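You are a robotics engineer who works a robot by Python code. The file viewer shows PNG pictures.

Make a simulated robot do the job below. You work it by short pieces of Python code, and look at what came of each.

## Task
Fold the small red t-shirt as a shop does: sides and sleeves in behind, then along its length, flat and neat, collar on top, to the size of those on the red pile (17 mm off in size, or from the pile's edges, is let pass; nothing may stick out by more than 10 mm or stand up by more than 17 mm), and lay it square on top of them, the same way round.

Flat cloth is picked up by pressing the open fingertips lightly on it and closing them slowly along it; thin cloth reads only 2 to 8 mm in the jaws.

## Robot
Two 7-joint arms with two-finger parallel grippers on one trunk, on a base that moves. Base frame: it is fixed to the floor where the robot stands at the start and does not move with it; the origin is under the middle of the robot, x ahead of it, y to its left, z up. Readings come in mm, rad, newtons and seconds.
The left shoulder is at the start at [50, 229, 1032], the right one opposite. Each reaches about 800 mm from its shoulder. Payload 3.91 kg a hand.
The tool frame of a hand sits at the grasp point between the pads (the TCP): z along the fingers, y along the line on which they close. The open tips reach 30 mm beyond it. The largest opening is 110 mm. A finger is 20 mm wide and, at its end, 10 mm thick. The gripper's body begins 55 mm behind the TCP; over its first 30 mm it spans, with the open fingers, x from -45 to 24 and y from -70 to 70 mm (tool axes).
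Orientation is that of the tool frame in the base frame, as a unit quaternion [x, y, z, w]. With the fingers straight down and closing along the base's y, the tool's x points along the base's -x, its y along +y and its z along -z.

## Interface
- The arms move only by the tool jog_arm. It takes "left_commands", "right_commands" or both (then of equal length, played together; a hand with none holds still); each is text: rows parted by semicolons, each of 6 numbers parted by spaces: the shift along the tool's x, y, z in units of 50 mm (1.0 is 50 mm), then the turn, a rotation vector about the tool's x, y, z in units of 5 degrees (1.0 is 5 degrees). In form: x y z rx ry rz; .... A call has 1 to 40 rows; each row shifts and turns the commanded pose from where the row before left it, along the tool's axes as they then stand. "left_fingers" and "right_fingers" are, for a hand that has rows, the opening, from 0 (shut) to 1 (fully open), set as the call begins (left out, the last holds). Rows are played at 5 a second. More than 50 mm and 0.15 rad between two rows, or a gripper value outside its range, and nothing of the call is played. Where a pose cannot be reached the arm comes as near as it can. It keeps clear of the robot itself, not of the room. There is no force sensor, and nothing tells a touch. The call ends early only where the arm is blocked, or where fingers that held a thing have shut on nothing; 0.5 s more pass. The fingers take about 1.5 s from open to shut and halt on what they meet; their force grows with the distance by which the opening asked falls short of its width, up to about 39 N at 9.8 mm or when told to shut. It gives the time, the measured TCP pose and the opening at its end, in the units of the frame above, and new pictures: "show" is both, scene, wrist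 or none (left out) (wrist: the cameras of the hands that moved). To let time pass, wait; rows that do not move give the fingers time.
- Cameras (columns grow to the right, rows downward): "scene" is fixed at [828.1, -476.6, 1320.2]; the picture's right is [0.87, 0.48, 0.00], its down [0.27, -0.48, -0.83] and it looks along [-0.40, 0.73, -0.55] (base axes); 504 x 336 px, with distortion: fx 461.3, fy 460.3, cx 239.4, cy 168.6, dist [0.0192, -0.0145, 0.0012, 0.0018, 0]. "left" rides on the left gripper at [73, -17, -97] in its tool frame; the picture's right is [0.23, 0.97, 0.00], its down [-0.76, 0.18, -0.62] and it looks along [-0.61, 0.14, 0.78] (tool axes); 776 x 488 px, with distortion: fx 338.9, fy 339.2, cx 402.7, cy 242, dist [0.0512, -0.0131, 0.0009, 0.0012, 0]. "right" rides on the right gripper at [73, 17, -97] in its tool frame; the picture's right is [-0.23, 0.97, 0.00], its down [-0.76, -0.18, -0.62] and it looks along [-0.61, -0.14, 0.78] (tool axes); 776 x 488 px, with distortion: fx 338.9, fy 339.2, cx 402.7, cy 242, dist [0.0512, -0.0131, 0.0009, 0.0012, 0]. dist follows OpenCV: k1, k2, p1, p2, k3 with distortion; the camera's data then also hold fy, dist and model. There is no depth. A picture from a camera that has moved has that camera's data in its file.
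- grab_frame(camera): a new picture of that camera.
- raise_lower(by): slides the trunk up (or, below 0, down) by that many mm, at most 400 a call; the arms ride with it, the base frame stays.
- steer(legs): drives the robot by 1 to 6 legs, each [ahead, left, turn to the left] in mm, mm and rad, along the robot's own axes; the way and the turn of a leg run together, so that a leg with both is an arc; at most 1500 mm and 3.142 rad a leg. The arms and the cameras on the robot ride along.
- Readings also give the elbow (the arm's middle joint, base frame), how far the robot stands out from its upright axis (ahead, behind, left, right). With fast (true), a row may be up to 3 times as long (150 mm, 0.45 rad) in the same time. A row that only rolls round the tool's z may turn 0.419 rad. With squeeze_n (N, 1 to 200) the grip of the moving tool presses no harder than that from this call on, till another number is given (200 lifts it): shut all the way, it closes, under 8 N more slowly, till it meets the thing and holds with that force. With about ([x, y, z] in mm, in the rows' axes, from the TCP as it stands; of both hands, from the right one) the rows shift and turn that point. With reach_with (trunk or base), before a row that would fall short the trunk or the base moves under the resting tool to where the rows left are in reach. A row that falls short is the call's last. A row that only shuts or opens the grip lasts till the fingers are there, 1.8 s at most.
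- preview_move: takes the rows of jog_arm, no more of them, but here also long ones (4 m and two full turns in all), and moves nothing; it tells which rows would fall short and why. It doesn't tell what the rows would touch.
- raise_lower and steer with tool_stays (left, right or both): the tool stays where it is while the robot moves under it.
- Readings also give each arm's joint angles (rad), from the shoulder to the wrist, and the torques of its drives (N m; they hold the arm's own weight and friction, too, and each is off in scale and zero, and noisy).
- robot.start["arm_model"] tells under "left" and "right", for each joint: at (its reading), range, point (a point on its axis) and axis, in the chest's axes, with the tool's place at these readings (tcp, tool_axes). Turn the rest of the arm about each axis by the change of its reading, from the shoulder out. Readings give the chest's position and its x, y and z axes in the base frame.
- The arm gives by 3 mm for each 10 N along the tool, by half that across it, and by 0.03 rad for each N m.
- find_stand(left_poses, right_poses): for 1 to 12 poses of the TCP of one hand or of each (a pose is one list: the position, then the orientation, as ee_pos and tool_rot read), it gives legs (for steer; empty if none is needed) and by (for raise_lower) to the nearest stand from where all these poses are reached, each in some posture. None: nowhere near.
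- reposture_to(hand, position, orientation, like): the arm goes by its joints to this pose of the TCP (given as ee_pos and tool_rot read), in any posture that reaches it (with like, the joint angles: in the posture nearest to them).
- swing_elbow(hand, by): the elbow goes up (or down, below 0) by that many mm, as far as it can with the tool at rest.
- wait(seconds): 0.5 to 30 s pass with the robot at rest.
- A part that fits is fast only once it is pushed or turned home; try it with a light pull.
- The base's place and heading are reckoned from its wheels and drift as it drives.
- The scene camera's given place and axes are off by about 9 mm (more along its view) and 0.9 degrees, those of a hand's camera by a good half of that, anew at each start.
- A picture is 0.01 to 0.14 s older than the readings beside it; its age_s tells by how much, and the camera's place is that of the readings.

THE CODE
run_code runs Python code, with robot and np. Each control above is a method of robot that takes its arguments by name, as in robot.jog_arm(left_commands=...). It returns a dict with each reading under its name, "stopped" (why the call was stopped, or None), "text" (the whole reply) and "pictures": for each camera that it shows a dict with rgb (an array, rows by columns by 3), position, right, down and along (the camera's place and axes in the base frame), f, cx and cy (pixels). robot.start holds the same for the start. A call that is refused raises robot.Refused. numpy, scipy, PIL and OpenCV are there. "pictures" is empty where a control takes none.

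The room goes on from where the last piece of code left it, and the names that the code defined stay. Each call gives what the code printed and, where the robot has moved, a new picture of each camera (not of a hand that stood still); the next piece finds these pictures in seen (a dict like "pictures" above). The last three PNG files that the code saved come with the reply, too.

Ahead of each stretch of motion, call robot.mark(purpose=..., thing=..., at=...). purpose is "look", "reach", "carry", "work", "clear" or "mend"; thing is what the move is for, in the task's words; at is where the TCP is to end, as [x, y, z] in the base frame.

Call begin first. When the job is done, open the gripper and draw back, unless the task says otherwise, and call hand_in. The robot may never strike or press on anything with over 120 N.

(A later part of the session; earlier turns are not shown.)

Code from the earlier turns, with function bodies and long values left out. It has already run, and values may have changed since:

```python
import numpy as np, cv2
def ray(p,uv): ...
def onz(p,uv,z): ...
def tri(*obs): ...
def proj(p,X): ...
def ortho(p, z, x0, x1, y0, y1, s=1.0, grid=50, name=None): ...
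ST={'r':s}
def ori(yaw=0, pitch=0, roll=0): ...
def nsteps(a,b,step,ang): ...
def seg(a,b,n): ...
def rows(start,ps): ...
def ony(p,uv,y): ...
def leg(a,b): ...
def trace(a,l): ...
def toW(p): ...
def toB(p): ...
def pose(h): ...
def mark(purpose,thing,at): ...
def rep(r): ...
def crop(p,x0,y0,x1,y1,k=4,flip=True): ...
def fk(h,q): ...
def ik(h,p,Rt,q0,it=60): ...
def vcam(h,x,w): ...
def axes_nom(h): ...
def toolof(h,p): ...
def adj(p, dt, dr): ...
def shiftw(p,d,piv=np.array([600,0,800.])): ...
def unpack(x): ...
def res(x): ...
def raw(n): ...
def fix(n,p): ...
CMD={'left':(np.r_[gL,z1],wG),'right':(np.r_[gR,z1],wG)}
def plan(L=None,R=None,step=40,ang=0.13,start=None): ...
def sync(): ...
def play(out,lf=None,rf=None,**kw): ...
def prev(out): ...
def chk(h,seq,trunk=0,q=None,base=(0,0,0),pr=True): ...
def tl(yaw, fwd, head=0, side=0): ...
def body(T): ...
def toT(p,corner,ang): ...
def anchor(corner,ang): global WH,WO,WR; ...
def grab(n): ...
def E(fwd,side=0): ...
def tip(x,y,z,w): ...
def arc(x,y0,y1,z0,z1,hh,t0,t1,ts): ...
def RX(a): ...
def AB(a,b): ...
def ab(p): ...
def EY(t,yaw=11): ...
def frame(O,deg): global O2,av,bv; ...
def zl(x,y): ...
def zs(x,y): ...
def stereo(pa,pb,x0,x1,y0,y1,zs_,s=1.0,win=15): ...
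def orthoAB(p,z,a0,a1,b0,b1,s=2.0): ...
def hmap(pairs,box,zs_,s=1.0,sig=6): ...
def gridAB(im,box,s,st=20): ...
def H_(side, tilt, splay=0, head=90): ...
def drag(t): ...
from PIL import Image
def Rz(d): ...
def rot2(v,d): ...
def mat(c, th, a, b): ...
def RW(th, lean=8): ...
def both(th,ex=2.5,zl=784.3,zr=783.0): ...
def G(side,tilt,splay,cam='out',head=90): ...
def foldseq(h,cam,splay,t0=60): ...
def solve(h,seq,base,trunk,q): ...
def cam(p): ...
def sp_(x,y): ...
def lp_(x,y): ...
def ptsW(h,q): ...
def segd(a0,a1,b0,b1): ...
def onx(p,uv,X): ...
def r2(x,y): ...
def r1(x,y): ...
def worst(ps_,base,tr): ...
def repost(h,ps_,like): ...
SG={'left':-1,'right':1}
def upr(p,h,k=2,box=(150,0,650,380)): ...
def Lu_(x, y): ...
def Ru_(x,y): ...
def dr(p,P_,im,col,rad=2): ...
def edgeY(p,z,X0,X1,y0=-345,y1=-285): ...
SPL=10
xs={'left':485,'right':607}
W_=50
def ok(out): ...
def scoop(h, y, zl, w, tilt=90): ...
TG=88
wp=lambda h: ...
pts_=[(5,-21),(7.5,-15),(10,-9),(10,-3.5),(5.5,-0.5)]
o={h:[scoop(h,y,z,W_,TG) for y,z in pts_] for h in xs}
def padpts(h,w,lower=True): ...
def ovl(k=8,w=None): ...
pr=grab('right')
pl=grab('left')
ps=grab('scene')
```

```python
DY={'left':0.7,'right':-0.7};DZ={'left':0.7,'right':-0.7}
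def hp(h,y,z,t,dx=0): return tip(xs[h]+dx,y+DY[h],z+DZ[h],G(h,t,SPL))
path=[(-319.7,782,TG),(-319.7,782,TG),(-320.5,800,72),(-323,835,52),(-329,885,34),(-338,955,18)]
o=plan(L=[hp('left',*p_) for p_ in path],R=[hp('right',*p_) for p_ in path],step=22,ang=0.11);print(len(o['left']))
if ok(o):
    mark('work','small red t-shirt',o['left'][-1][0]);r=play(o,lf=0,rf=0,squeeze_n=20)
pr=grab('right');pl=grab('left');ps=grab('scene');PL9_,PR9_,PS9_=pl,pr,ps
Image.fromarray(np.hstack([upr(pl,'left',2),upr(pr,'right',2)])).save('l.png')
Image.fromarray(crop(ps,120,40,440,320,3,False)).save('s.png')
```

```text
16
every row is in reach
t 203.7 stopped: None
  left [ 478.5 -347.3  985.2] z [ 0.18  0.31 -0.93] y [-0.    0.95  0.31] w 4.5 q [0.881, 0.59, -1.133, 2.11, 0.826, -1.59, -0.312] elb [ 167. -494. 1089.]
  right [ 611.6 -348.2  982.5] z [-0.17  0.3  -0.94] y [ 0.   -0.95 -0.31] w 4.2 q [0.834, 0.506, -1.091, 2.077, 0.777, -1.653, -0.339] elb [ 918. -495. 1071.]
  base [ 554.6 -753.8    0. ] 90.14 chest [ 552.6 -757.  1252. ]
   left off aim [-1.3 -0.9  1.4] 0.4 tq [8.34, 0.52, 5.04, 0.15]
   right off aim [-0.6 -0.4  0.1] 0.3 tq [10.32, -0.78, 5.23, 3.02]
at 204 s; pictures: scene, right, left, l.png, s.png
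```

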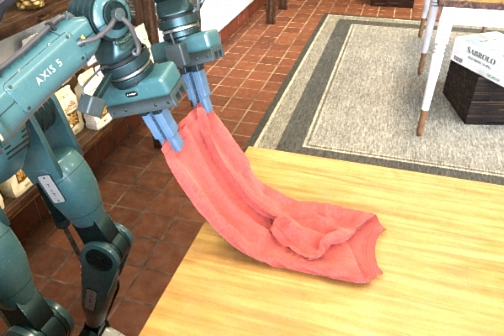

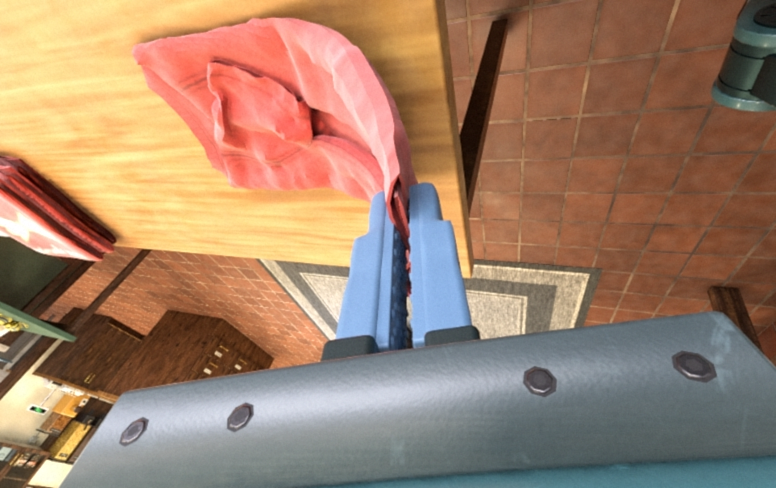

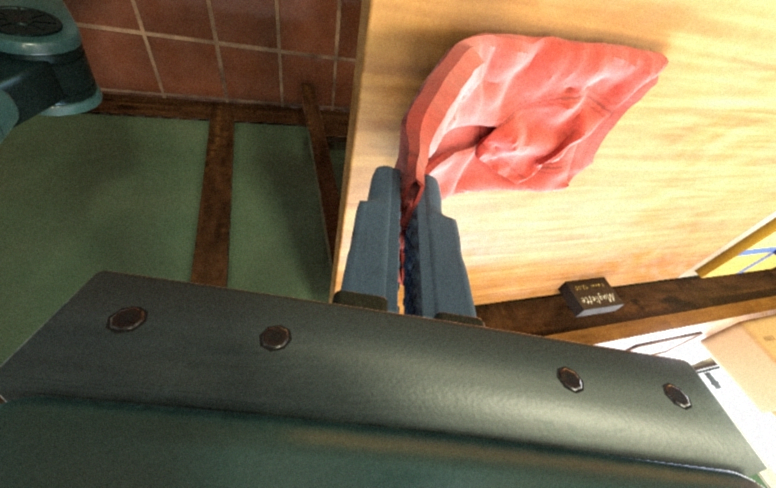

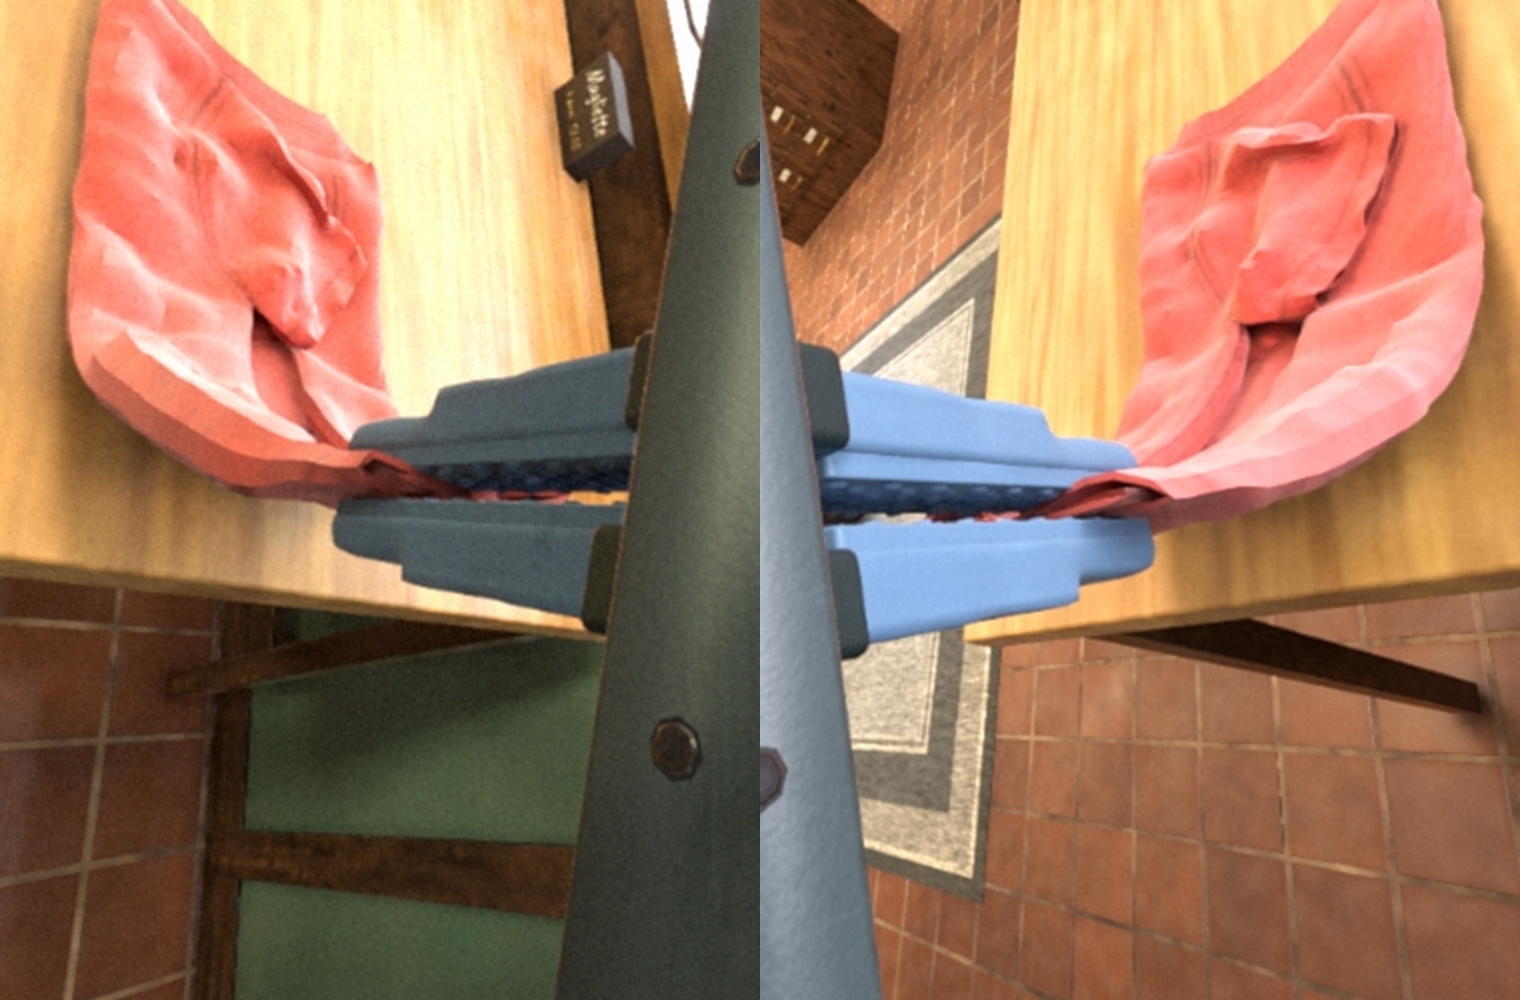

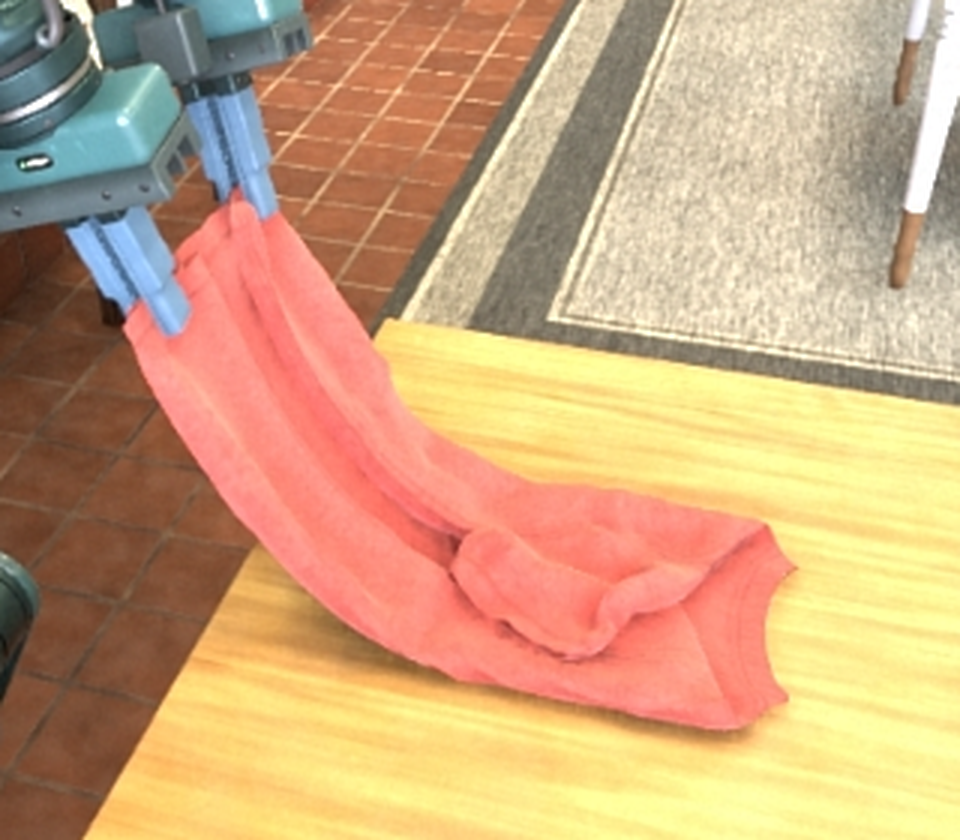

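```python
a_=ortho(pl,782,430,680,-260,60,2.5,25);b_=ortho(ps,782,430,680,-260,60,2.5,25);c_=ortho(pr,782,430,680,-260,60,2.5,25)
Image.fromarray(np.hstack([np.vstack([a_,b_]),np.vstack([c_,c_*0])])).save('o.png')
frame((650,-240),-90)
H1,C1=hmap([(pl,pr)],(0,270,0,200),list(range(778,826,1)),1.0,5)
np.set_printoptions(linewidth=200)
print('rows Y, cols X');print('    ',np.arange(650,450,-12))
for a in range(30,260,12): print('%4d'%(a-240),' '.join('%3d'%(H1[a,b]-778) if C1[a,b]>.35 else '  .' for b in range(0,200,12)))
```

```text
rows Y, cols X
     [650 638 626 614 602 590 578 566 554 542 530 518 506 494 482 470 458]
-210   .   .  22  13  33  39  25  10   .  22  38  31  39  47  26   .  36
-198  41   .  44  10  23  29  19   6  20  20  24  27  23  21  22  36  35
-186   8   .  38  37   .   7  45   2  27  41  23  15   6  18  21  20  34
-174   7  29  34  34  24  13  47  29  19  38  38  34   3  16  17   .  19
-162   3  19  31  41  10  11   0   4  14  14   .   .   2  15  13   .  20
-150   4   4  26  12   9  29  32  34  22   .  14  15  18  41   5   2   1
-138   4   3  23  15  15  13  29  31  46  19  15  16  43  39   4   2  22
-126   2  20  22  14  13  36  14  29  47  45  18  43  16  39  38   6  22
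-114   3  19  20  18  19  34  17  25   .  16  26  41  39  38  47   4  22
-102   3  19  44  27  29   0  30  35  35  17  19   0   6  20  10   5  21
 -90   3   0  18  34  34  26  35  33  30  16  13   .  10  16  47  14  22
 -78   2  17  15  13  32   .   8  28  30  11  11  35  14  18  29  27  25
 -66   5  18  11   3  40  41   5   .  30  47  17  17  17  17   8  25  24
 -54   6  45  46  47  38  47   0  14  47  43  34  28  28  16  41  40  22
 -42   5   5  14  46  47  47  47  47  47  33  32  25  45  46  15  40  26
 -30   6  33  32  46   3   0   .  47  47  32  31  21  37  45   8  39  29
 -18   4  42  31  46   2  44  30  32  47  34  18  17  45  44  45  39  30
  -6  12  32  29  37  35  45  44  19  15  19  18  15  44  44  45  40  30
   6  12  17  29  37  35  13  44  18  16  19  42  36  44  43  11  39  30
  18   1  16   0   1   0   1   1   0   0   0   0  36  35  42   0  39  30
at 204 s; pictures: o.png
```

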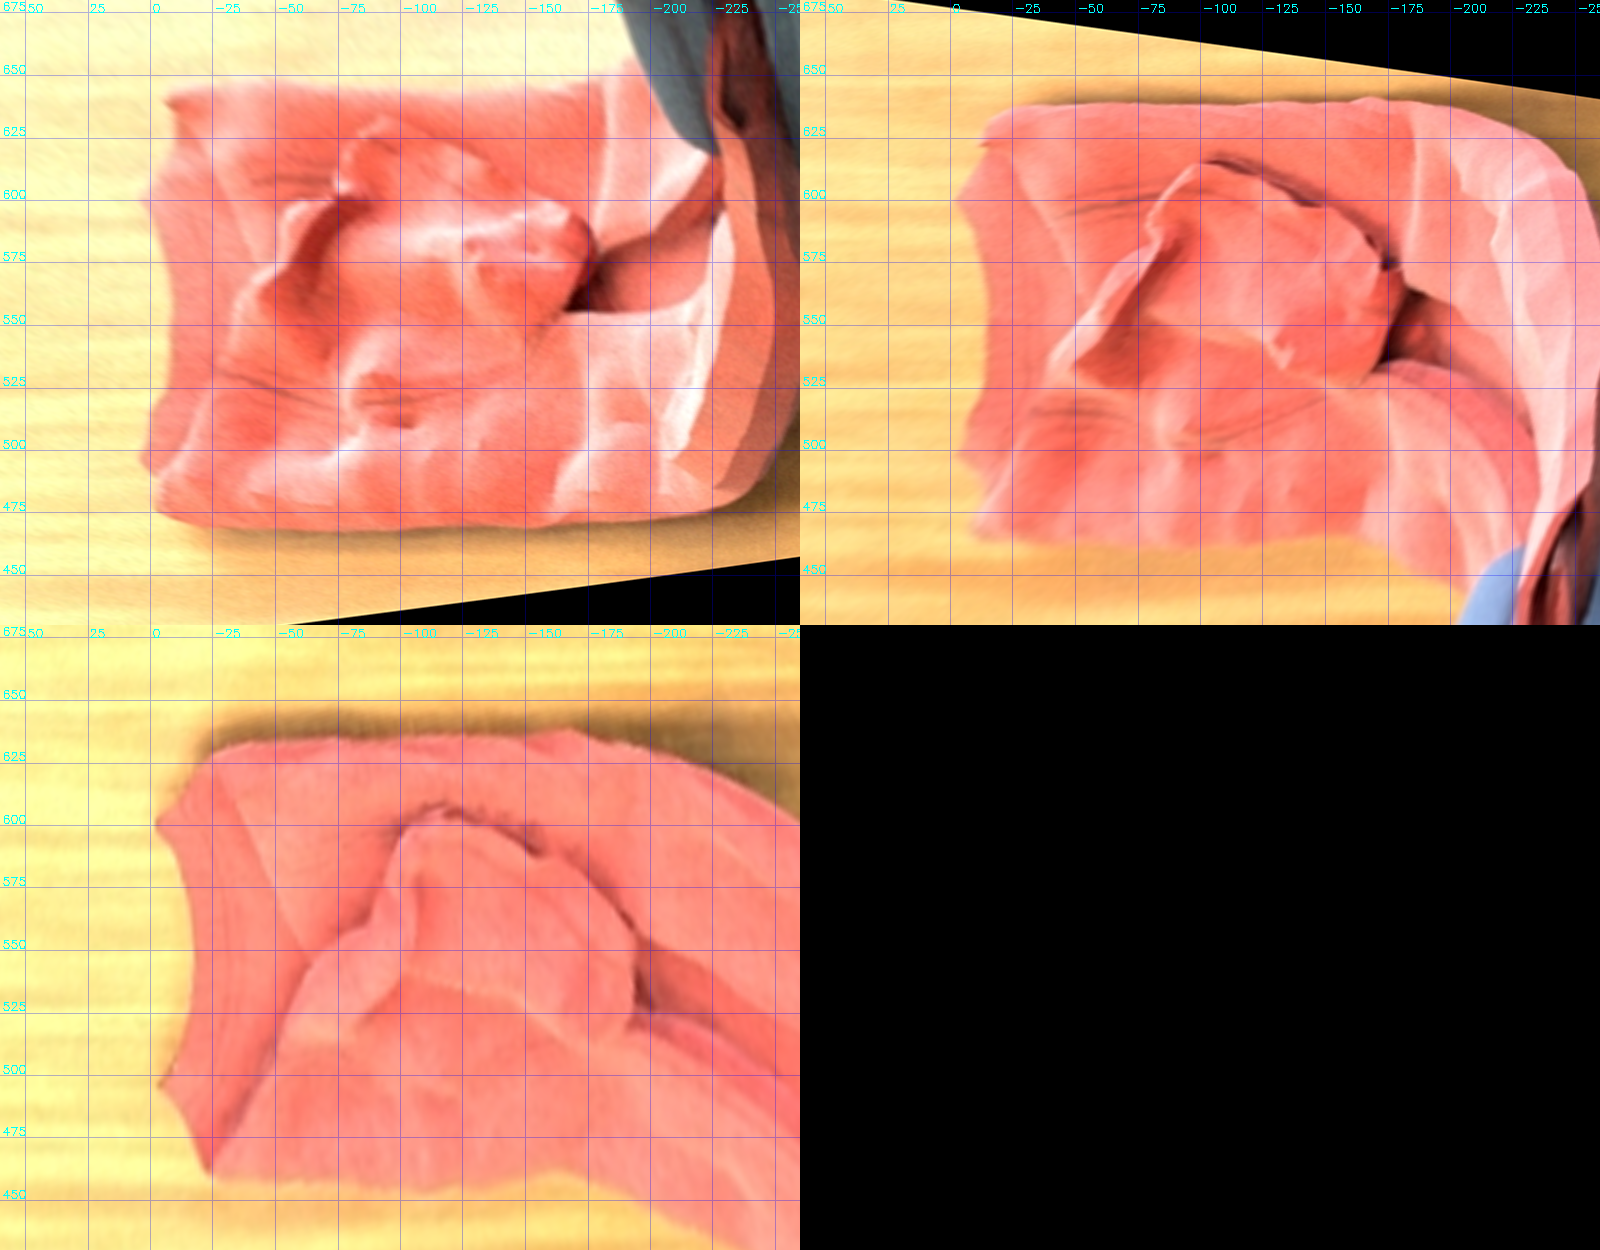

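```python
A1=ortho(pl,800,500,650,-200,-20,5,0);B1=ortho(pr,800,500,650,-200,-20,5,0)
Image.fromarray(np.hstack([A1,B1])).save('o.png')
for n_,l_,r_ in[('kink',(328,222),(1322,133)),('cuff far',(358,245),(1393,115)),('bump',(293,272),(1242,263)),('ridge',(265,120),(1228,140)),('ridge2',(315,178),(1300,123))]:
    print(n_,tri((pl,Lu_(*l_)),(pr,Ru_(*r_))))
```

```text
kink (array([589.6, -99.5, 798.9]), [0.2, 0.2])
cuff far (array([616.3, -99.4, 790.5]), [4.6, 4.6])
bump (array([ 555.1, -163.3,  816.2]), [0.4, 0.4])
ridge (array([542.8, -68.9, 805.3]), [1.4, 1.4])
ridge2 (array([578.4, -79.8, 799.1]), [3.5, 3.5])
at 204 s; pictures: o.png
```

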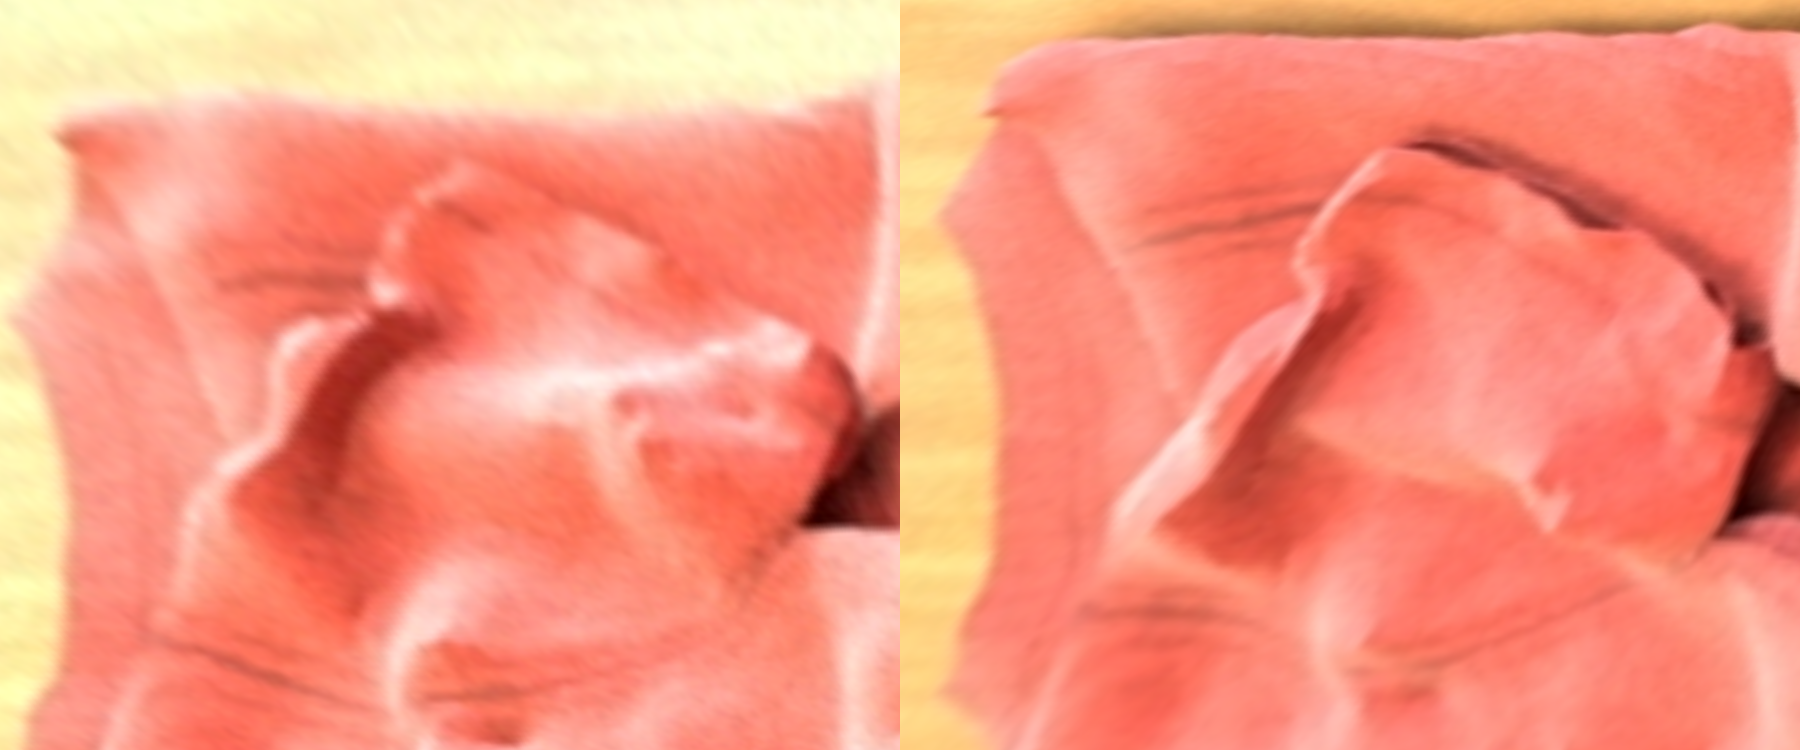

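```python
path=[(-285,964,9,1),(-228,963,0,2)]
o=plan(L=[hp('left',*p_) for p_ in path],R=[hp('right',*p_) for p_ in path],step=20,ang=0.11)
if ok(o):
    mark('work','small red t-shirt',o['left'][-1][0]);r=play(o)
    r=rep(robot.steer(legs=[[216,0,0]],tool_stays='both'));print(r['text'][:300])
    for h in xs: print(h,(pose(h)[0]-CMD[h][0]).round(1))
    sync()
pr=grab('right');pl=grab('left');ps=grab('scene');PLa,PRa,PSa=pl,pr,ps
a_=ortho(pl,783,430,680,-260,60,2.5,25);b_=ortho(ps,782,430,680,-260,60,2.5,25);c_=ortho(pr,782,430,680,-260,60,2.5,25)
Image.fromarray(np.hstack([np.vstack([a_,b_]),np.vstack([c_,cv2.resize(crop(ps,170,60,470,300,3,False),(800,625))])])).save('o.png')
```

```text
every row is in reach
t 209.5 stopped: None
  left [ 480.4 -228.2  994.1] z [ 0.18  0.01 -0.98] y [-0.    1.    0.01] w 4.5 q [1.096, 0.342, -1.045, 1.368, 1.162, -1.653, -0.702] elb [ 237. -437. 1125.]
  right [ 613.  -229.3  992.2] z [-0.18 -0.   -0.98] y [ 0. -1.  0.] w 4.2 q [1.063, 0.281, -0.99, 1.339, 1.103, -1.693, -0.719] elb [ 852. -438. 1115.]
  base [ 554.6 -753.8    0. ] 90.14 chest [ 552.6 -757.3 1252. ]
   left off aim [-1.4 -0.9  0.9] 0.5 tq [11.57, -0.72, 4.81, 0.14]
   right off aim [-1.2 -0.6  0.4] 0.3 tq [13.63, -0.68, 5.07, 3.1]
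t 214.4 stopped: None
  left [ 481.8 -222.   993.9] z [ 0.18  0.   -0.98] y [-0.  1.  0.] w 4.5 q [0.827, 0.579, -1.079, 2.257, 1.117, -1.775, -0.131] elb [ 170. -280. 1077.]
  right [ 615.4 -224.2  990.9] z [-0.18 -0.   -0.98] y [ 0. -1.  0.] w 4.2 q [0.768, 0.499, -1.035, 2.229, 1.063, -1.843, -0.154] elb [ 917. -286. 1057.]
  base [ 552. -536.    0.] 89.56 chest [ 553.7 -535.8 1252.2]
time: 214.4
left_ee_pos: [557.1, 103.0, 993.9]
left_tool_rot: [0.635, 0.767, -0.057, 0.07]
left_width: 4.5
left_joint angles: [0.827, 0.579, -1.079, 2.257, 1.117, -1.775, -0.131]
left_joint torques: [7.28, 0.52, 4.4, 0.05, 0.09, -0.04, 0.13]
left_elbow: [441.8, 398.2, 1077.0]
right_ee_pos: [579.9, -
left [0.  5.3 0.7]
right [ 1.2  4.5 -0.9]
at 215 s; pictures: scene, right, left, o.png
```

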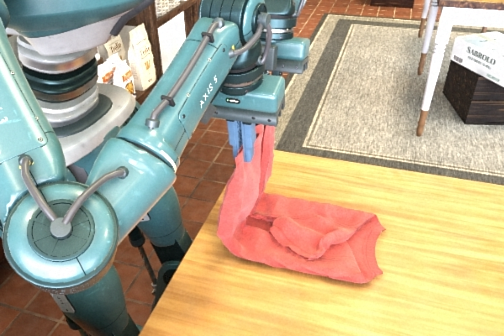

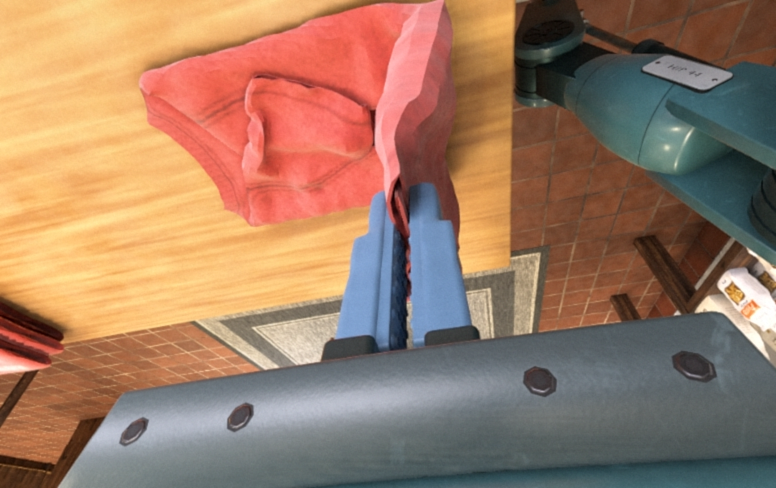

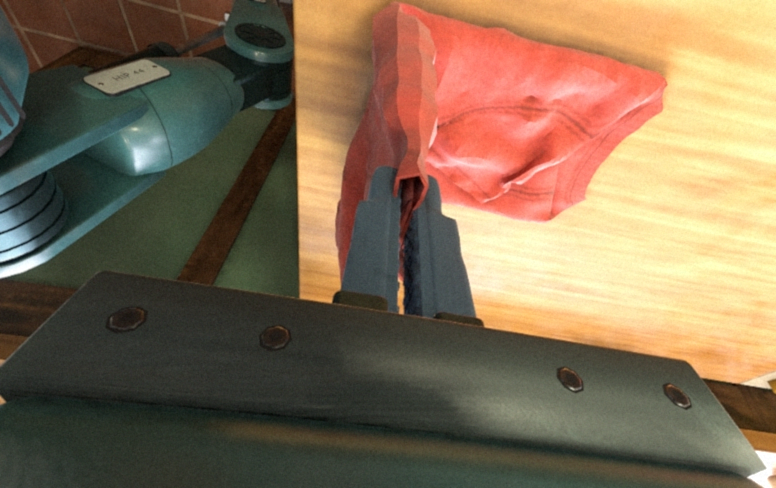

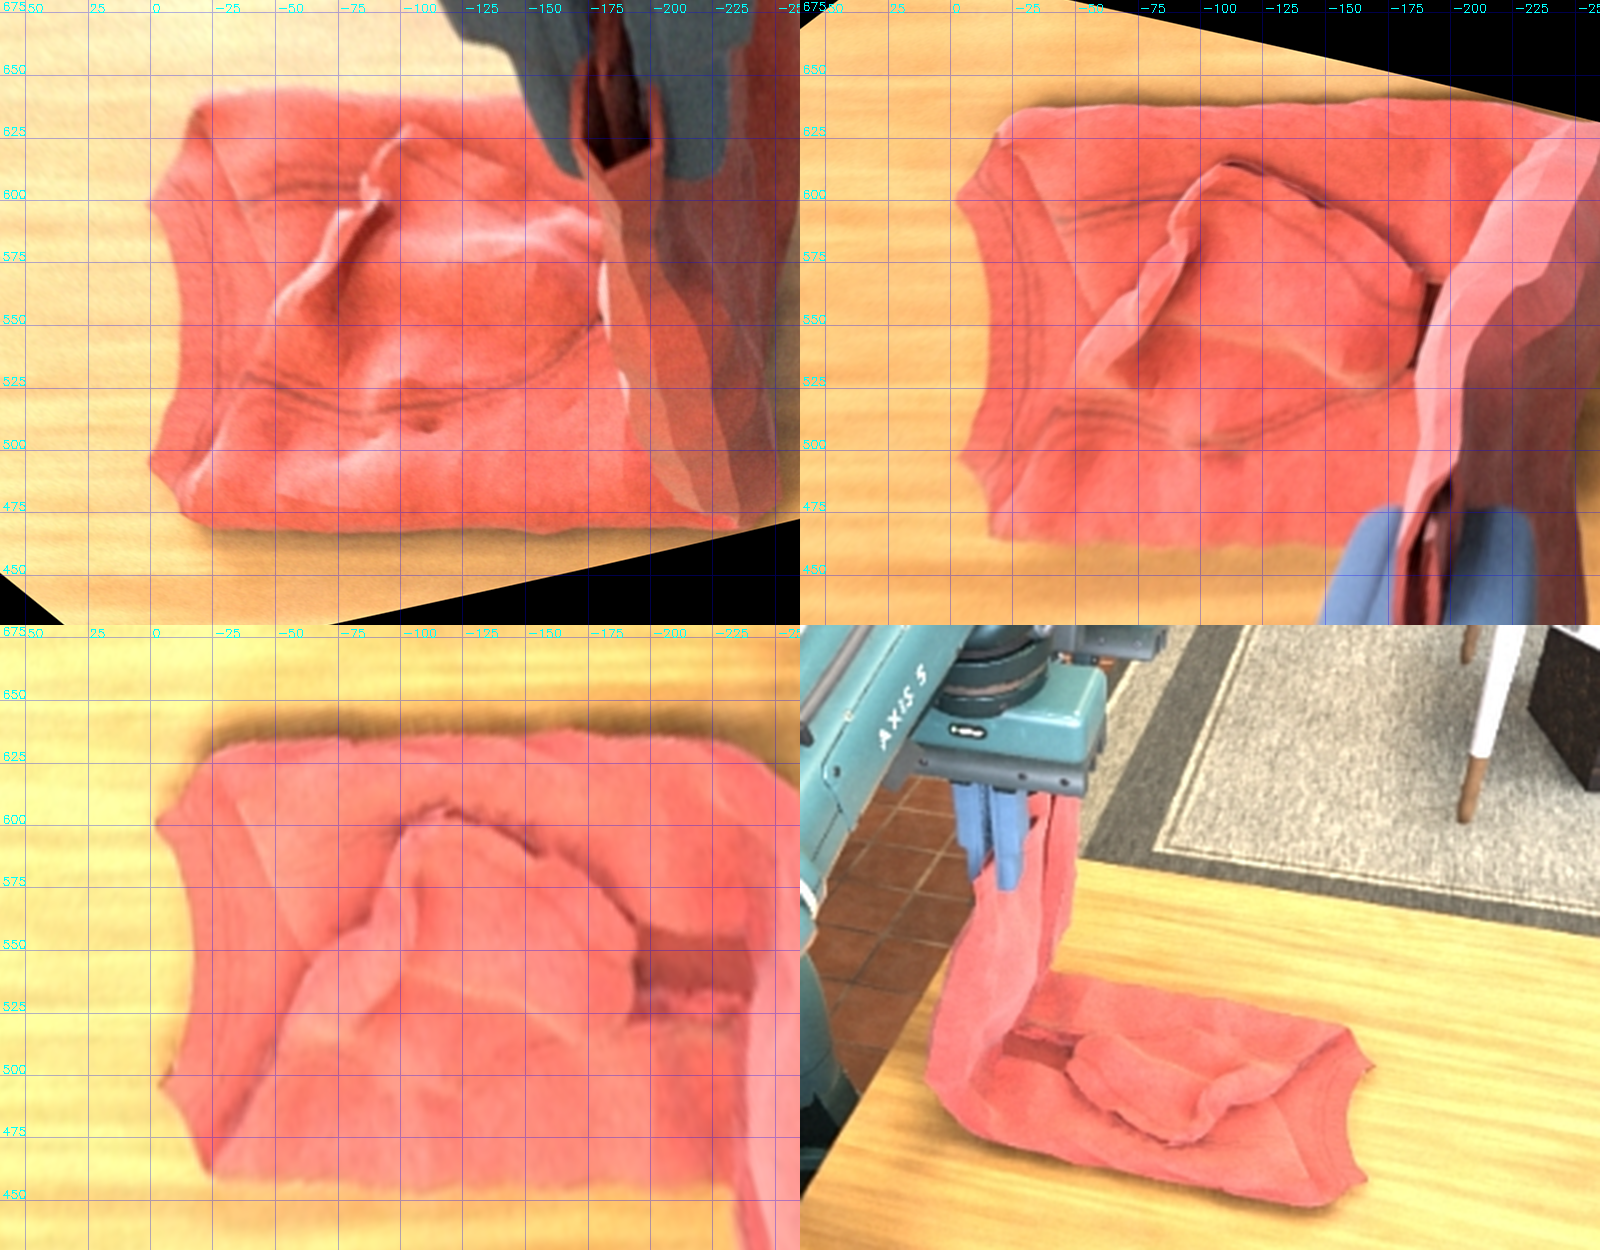

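```python
DY={'left':1.5,'right':-1.5}
path=[(-200,985,-3,3),(-160,960,-8,4),(-115,914,-13,4),(-76,865,-16,4),(-50,825,-17,4),(-41,806,-17,4)]
o=plan(L=[hp('left',*p_) for p_ in path],R=[hp('right',*p_) for p_ in path],step=[18,20,20,20,16,10],ang=0.11);print(len(o['left']))
if ok(o):
    mark('work','small red t-shirt',o['left'][-1][0]);r=play(o)
pr=grab('right');pl=grab('left');ps=grab('scene');PLb,PRb,PSb=pl,pr,ps
b_=ortho(ps,782,430,680,-260,60,2.5,25)
Image.fromarray(np.hstack([b_,cv2.resize(crop(ps,200,120,440,307,3,False),(800,625))])).save('o.png')
Image.fromarray(np.hstack([upr(pl,'left',2),upr(pr,'right',2)])).save('l.png')
```

```text
20
every row is in reach
t 219.8 stopped: None
  left [483.9 -31.5 835.5] z [ 0.18 -0.28 -0.94] y [-0.    0.96 -0.29] w 4.5 q [0.99, 0.164, -1.208, 0.824, 1.297, -1.497, -0.965] elb [ 294. -223. 1089.]
  right [616.5 -34.9 834.2] z [-0.18 -0.28 -0.94] y [-0.   -0.96  0.29] w 4.3 q [0.984, 0.134, -1.201, 0.813, 1.279, -1.497, -0.96] elb [ 808. -226. 1087.]
  base [ 552.  -536.1    0. ] 89.56 chest [ 553.6 -536.8 1252.5]
   left off aim [ 0.1 -0.6  0.5] 0.2 tq [11.54, -0.39, 3.35, 0.35]
   right off aim [ 0.3 -1.   0.6] 0.3 tq [14.16, -1.01, 4.03, 3.25]
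at 220 s; pictures: scene, right, left, o.png, l.png
```

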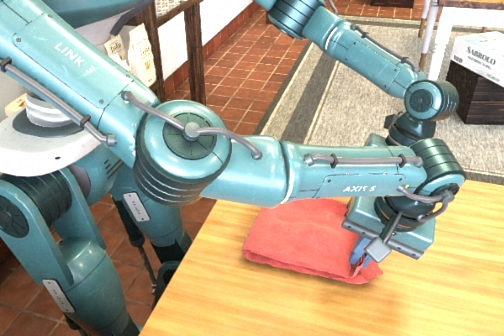

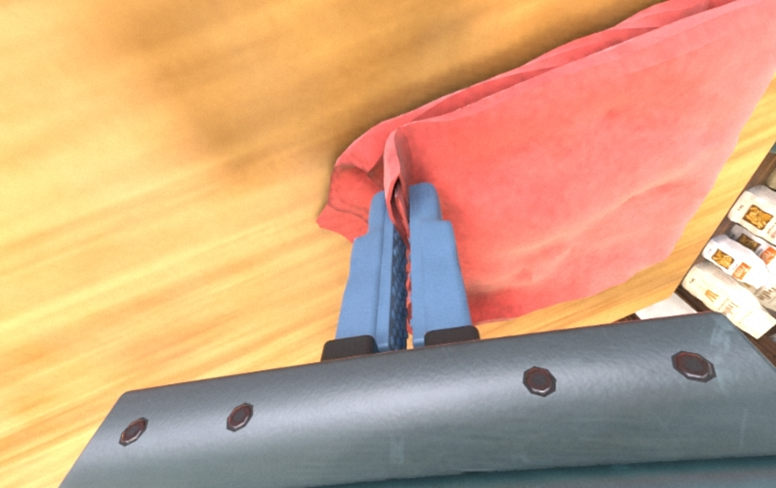

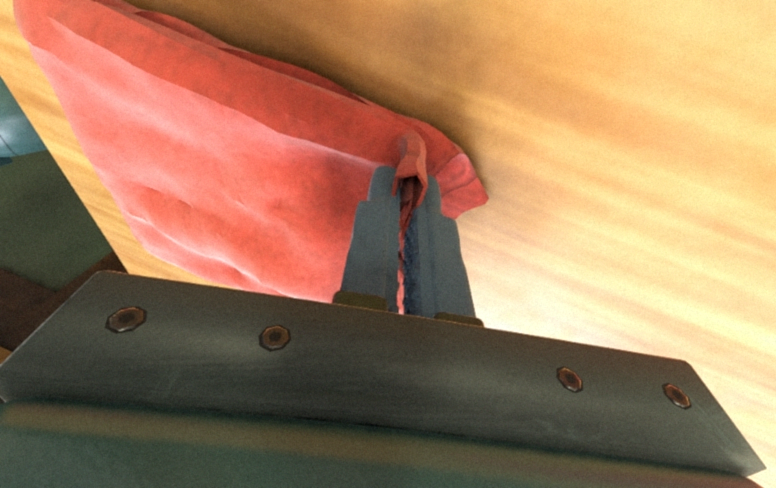

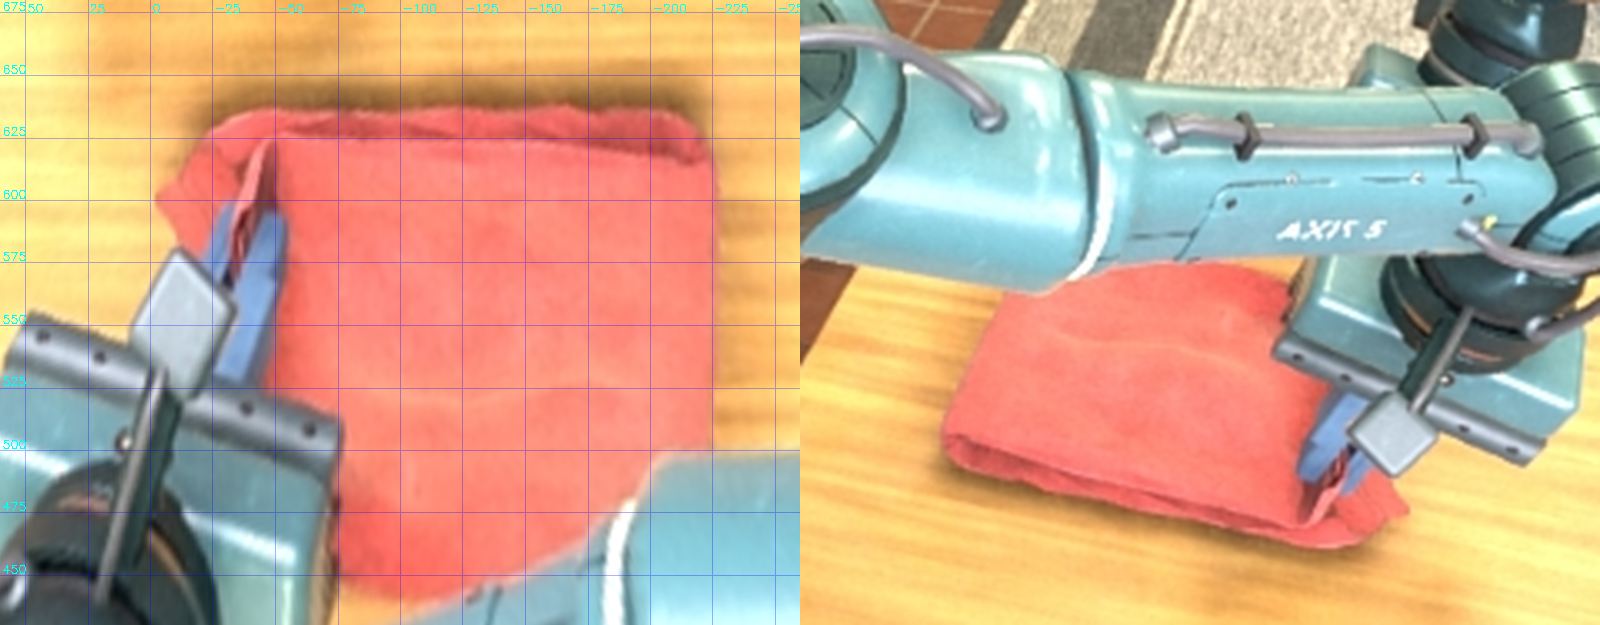

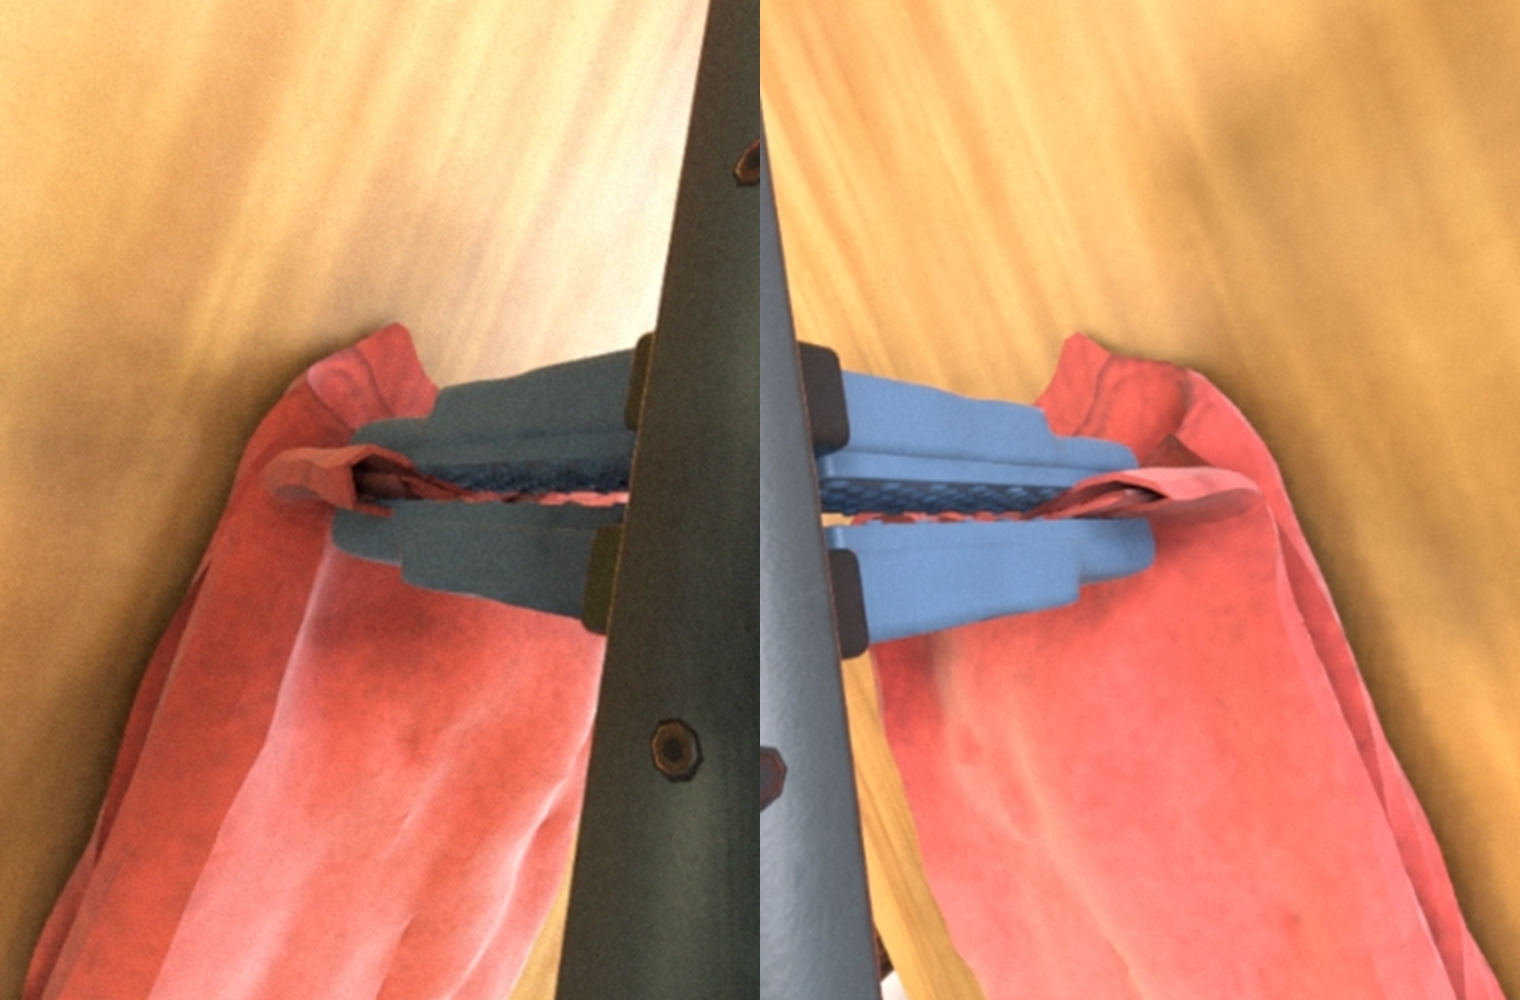

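```python
mark('clear','small red t-shirt',hp('left',-70,930,0,-20)[0])
r=play({h:[hp(h,-37,808,-17,4),hp(h,-33,811,-17,4)] for h in xs},lf=.27,rf=.27,squeeze_n=200)
wp=lambda h:[hp(h,-20,835,-15,4+SG[h]*4),hp(h,-20,865,-8,4+SG[h]*12),hp(h,-90,935,0,4+SG[h]*35)]
o=plan(L=wp('left'),R=wp('right'),step=[12,25,35])
if ok(o): r=play(o,lf=.4,rf=.4)
pr=grab('right');pl=grab('left');ps=grab('scene');PLc,PRc,PSc=pl,pr,ps
a_=ortho(pl,800,430,680,-260,60,2.5,25);b_=ortho(ps,782,430,680,-260,60,2.5,25);c_=ortho(pr,800,430,680,-260,60,2.5,25)
Image.fromarray(np.hstack([np.vstack([a_,b_]),np.vstack([c_,cv2.resize(crop(ps,200,120,440,307,3,False),(800,625))])])).save('o.png')
Image.fromarray(np.hstack([upr(pl,'left',2),upr(pr,'right',2)])).save('l.png')
```

```text
t 221.4 stopped: None
  left [483.7 -23.7 840.6] z [ 0.18 -0.28 -0.94] y [-0.    0.96 -0.29] w 29.5 q [1.009, 0.145, -1.203, 0.778, 1.3, -1.504, -0.988] elb [ 300. -219. 1094.]
  right [616.4 -27.4 839.3] z [-0.17 -0.29 -0.94] y [-0.   -0.95  0.3 ] w 29.2 q [1.007, 0.106, -1.196, 0.752, 1.285, -1.51, -0.99] elb [ 799. -222. 1093.]
  base [ 552.  -536.1    0. ] 89.56 chest [ 553.5 -536.7 1252.5]
   left off aim [-0.1 -0.8  0.6] 0.2 tq [11.52, -0.74, 3.35, 0.13]
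   right off aim [ 0.2 -1.5  0.7] 0.2 tq [13.85, -1.24, 3.48, 2.46]
every row is in reach
t 223.9 stopped: None
  left [448.  -89.9 965.9] z [ 0.17 -0.   -0.98] y [-0.  1. -0.] w 43.6 q [0.984, 0.59, -1.129, 1.768, 1.201, -1.588, -0.524] elb [ 169. -256. 1112.]
  right [651.7 -94.2 964.4] z [-0.17  0.   -0.98] y [ 0. -1. -0.] w 44.3 q [0.974, 0.557, -1.127, 1.766, 1.18, -1.599, -0.517] elb [ 933. -259. 1107.]
  base [ 552.  -536.1    0. ] 89.56 chest [ 553.5 -537.  1252.5]
   left off aim [-0.8 -1.4  0.7] 0.2 tq [10.25, 0.2, 5.14, -0.31]
   right off aim [ 0.5 -2.7  0.6] 0.3 tq [11.84, 0.04, 5.86, 2.41]
at 224 s; pictures: scene, right, left, o.png, l.png
```

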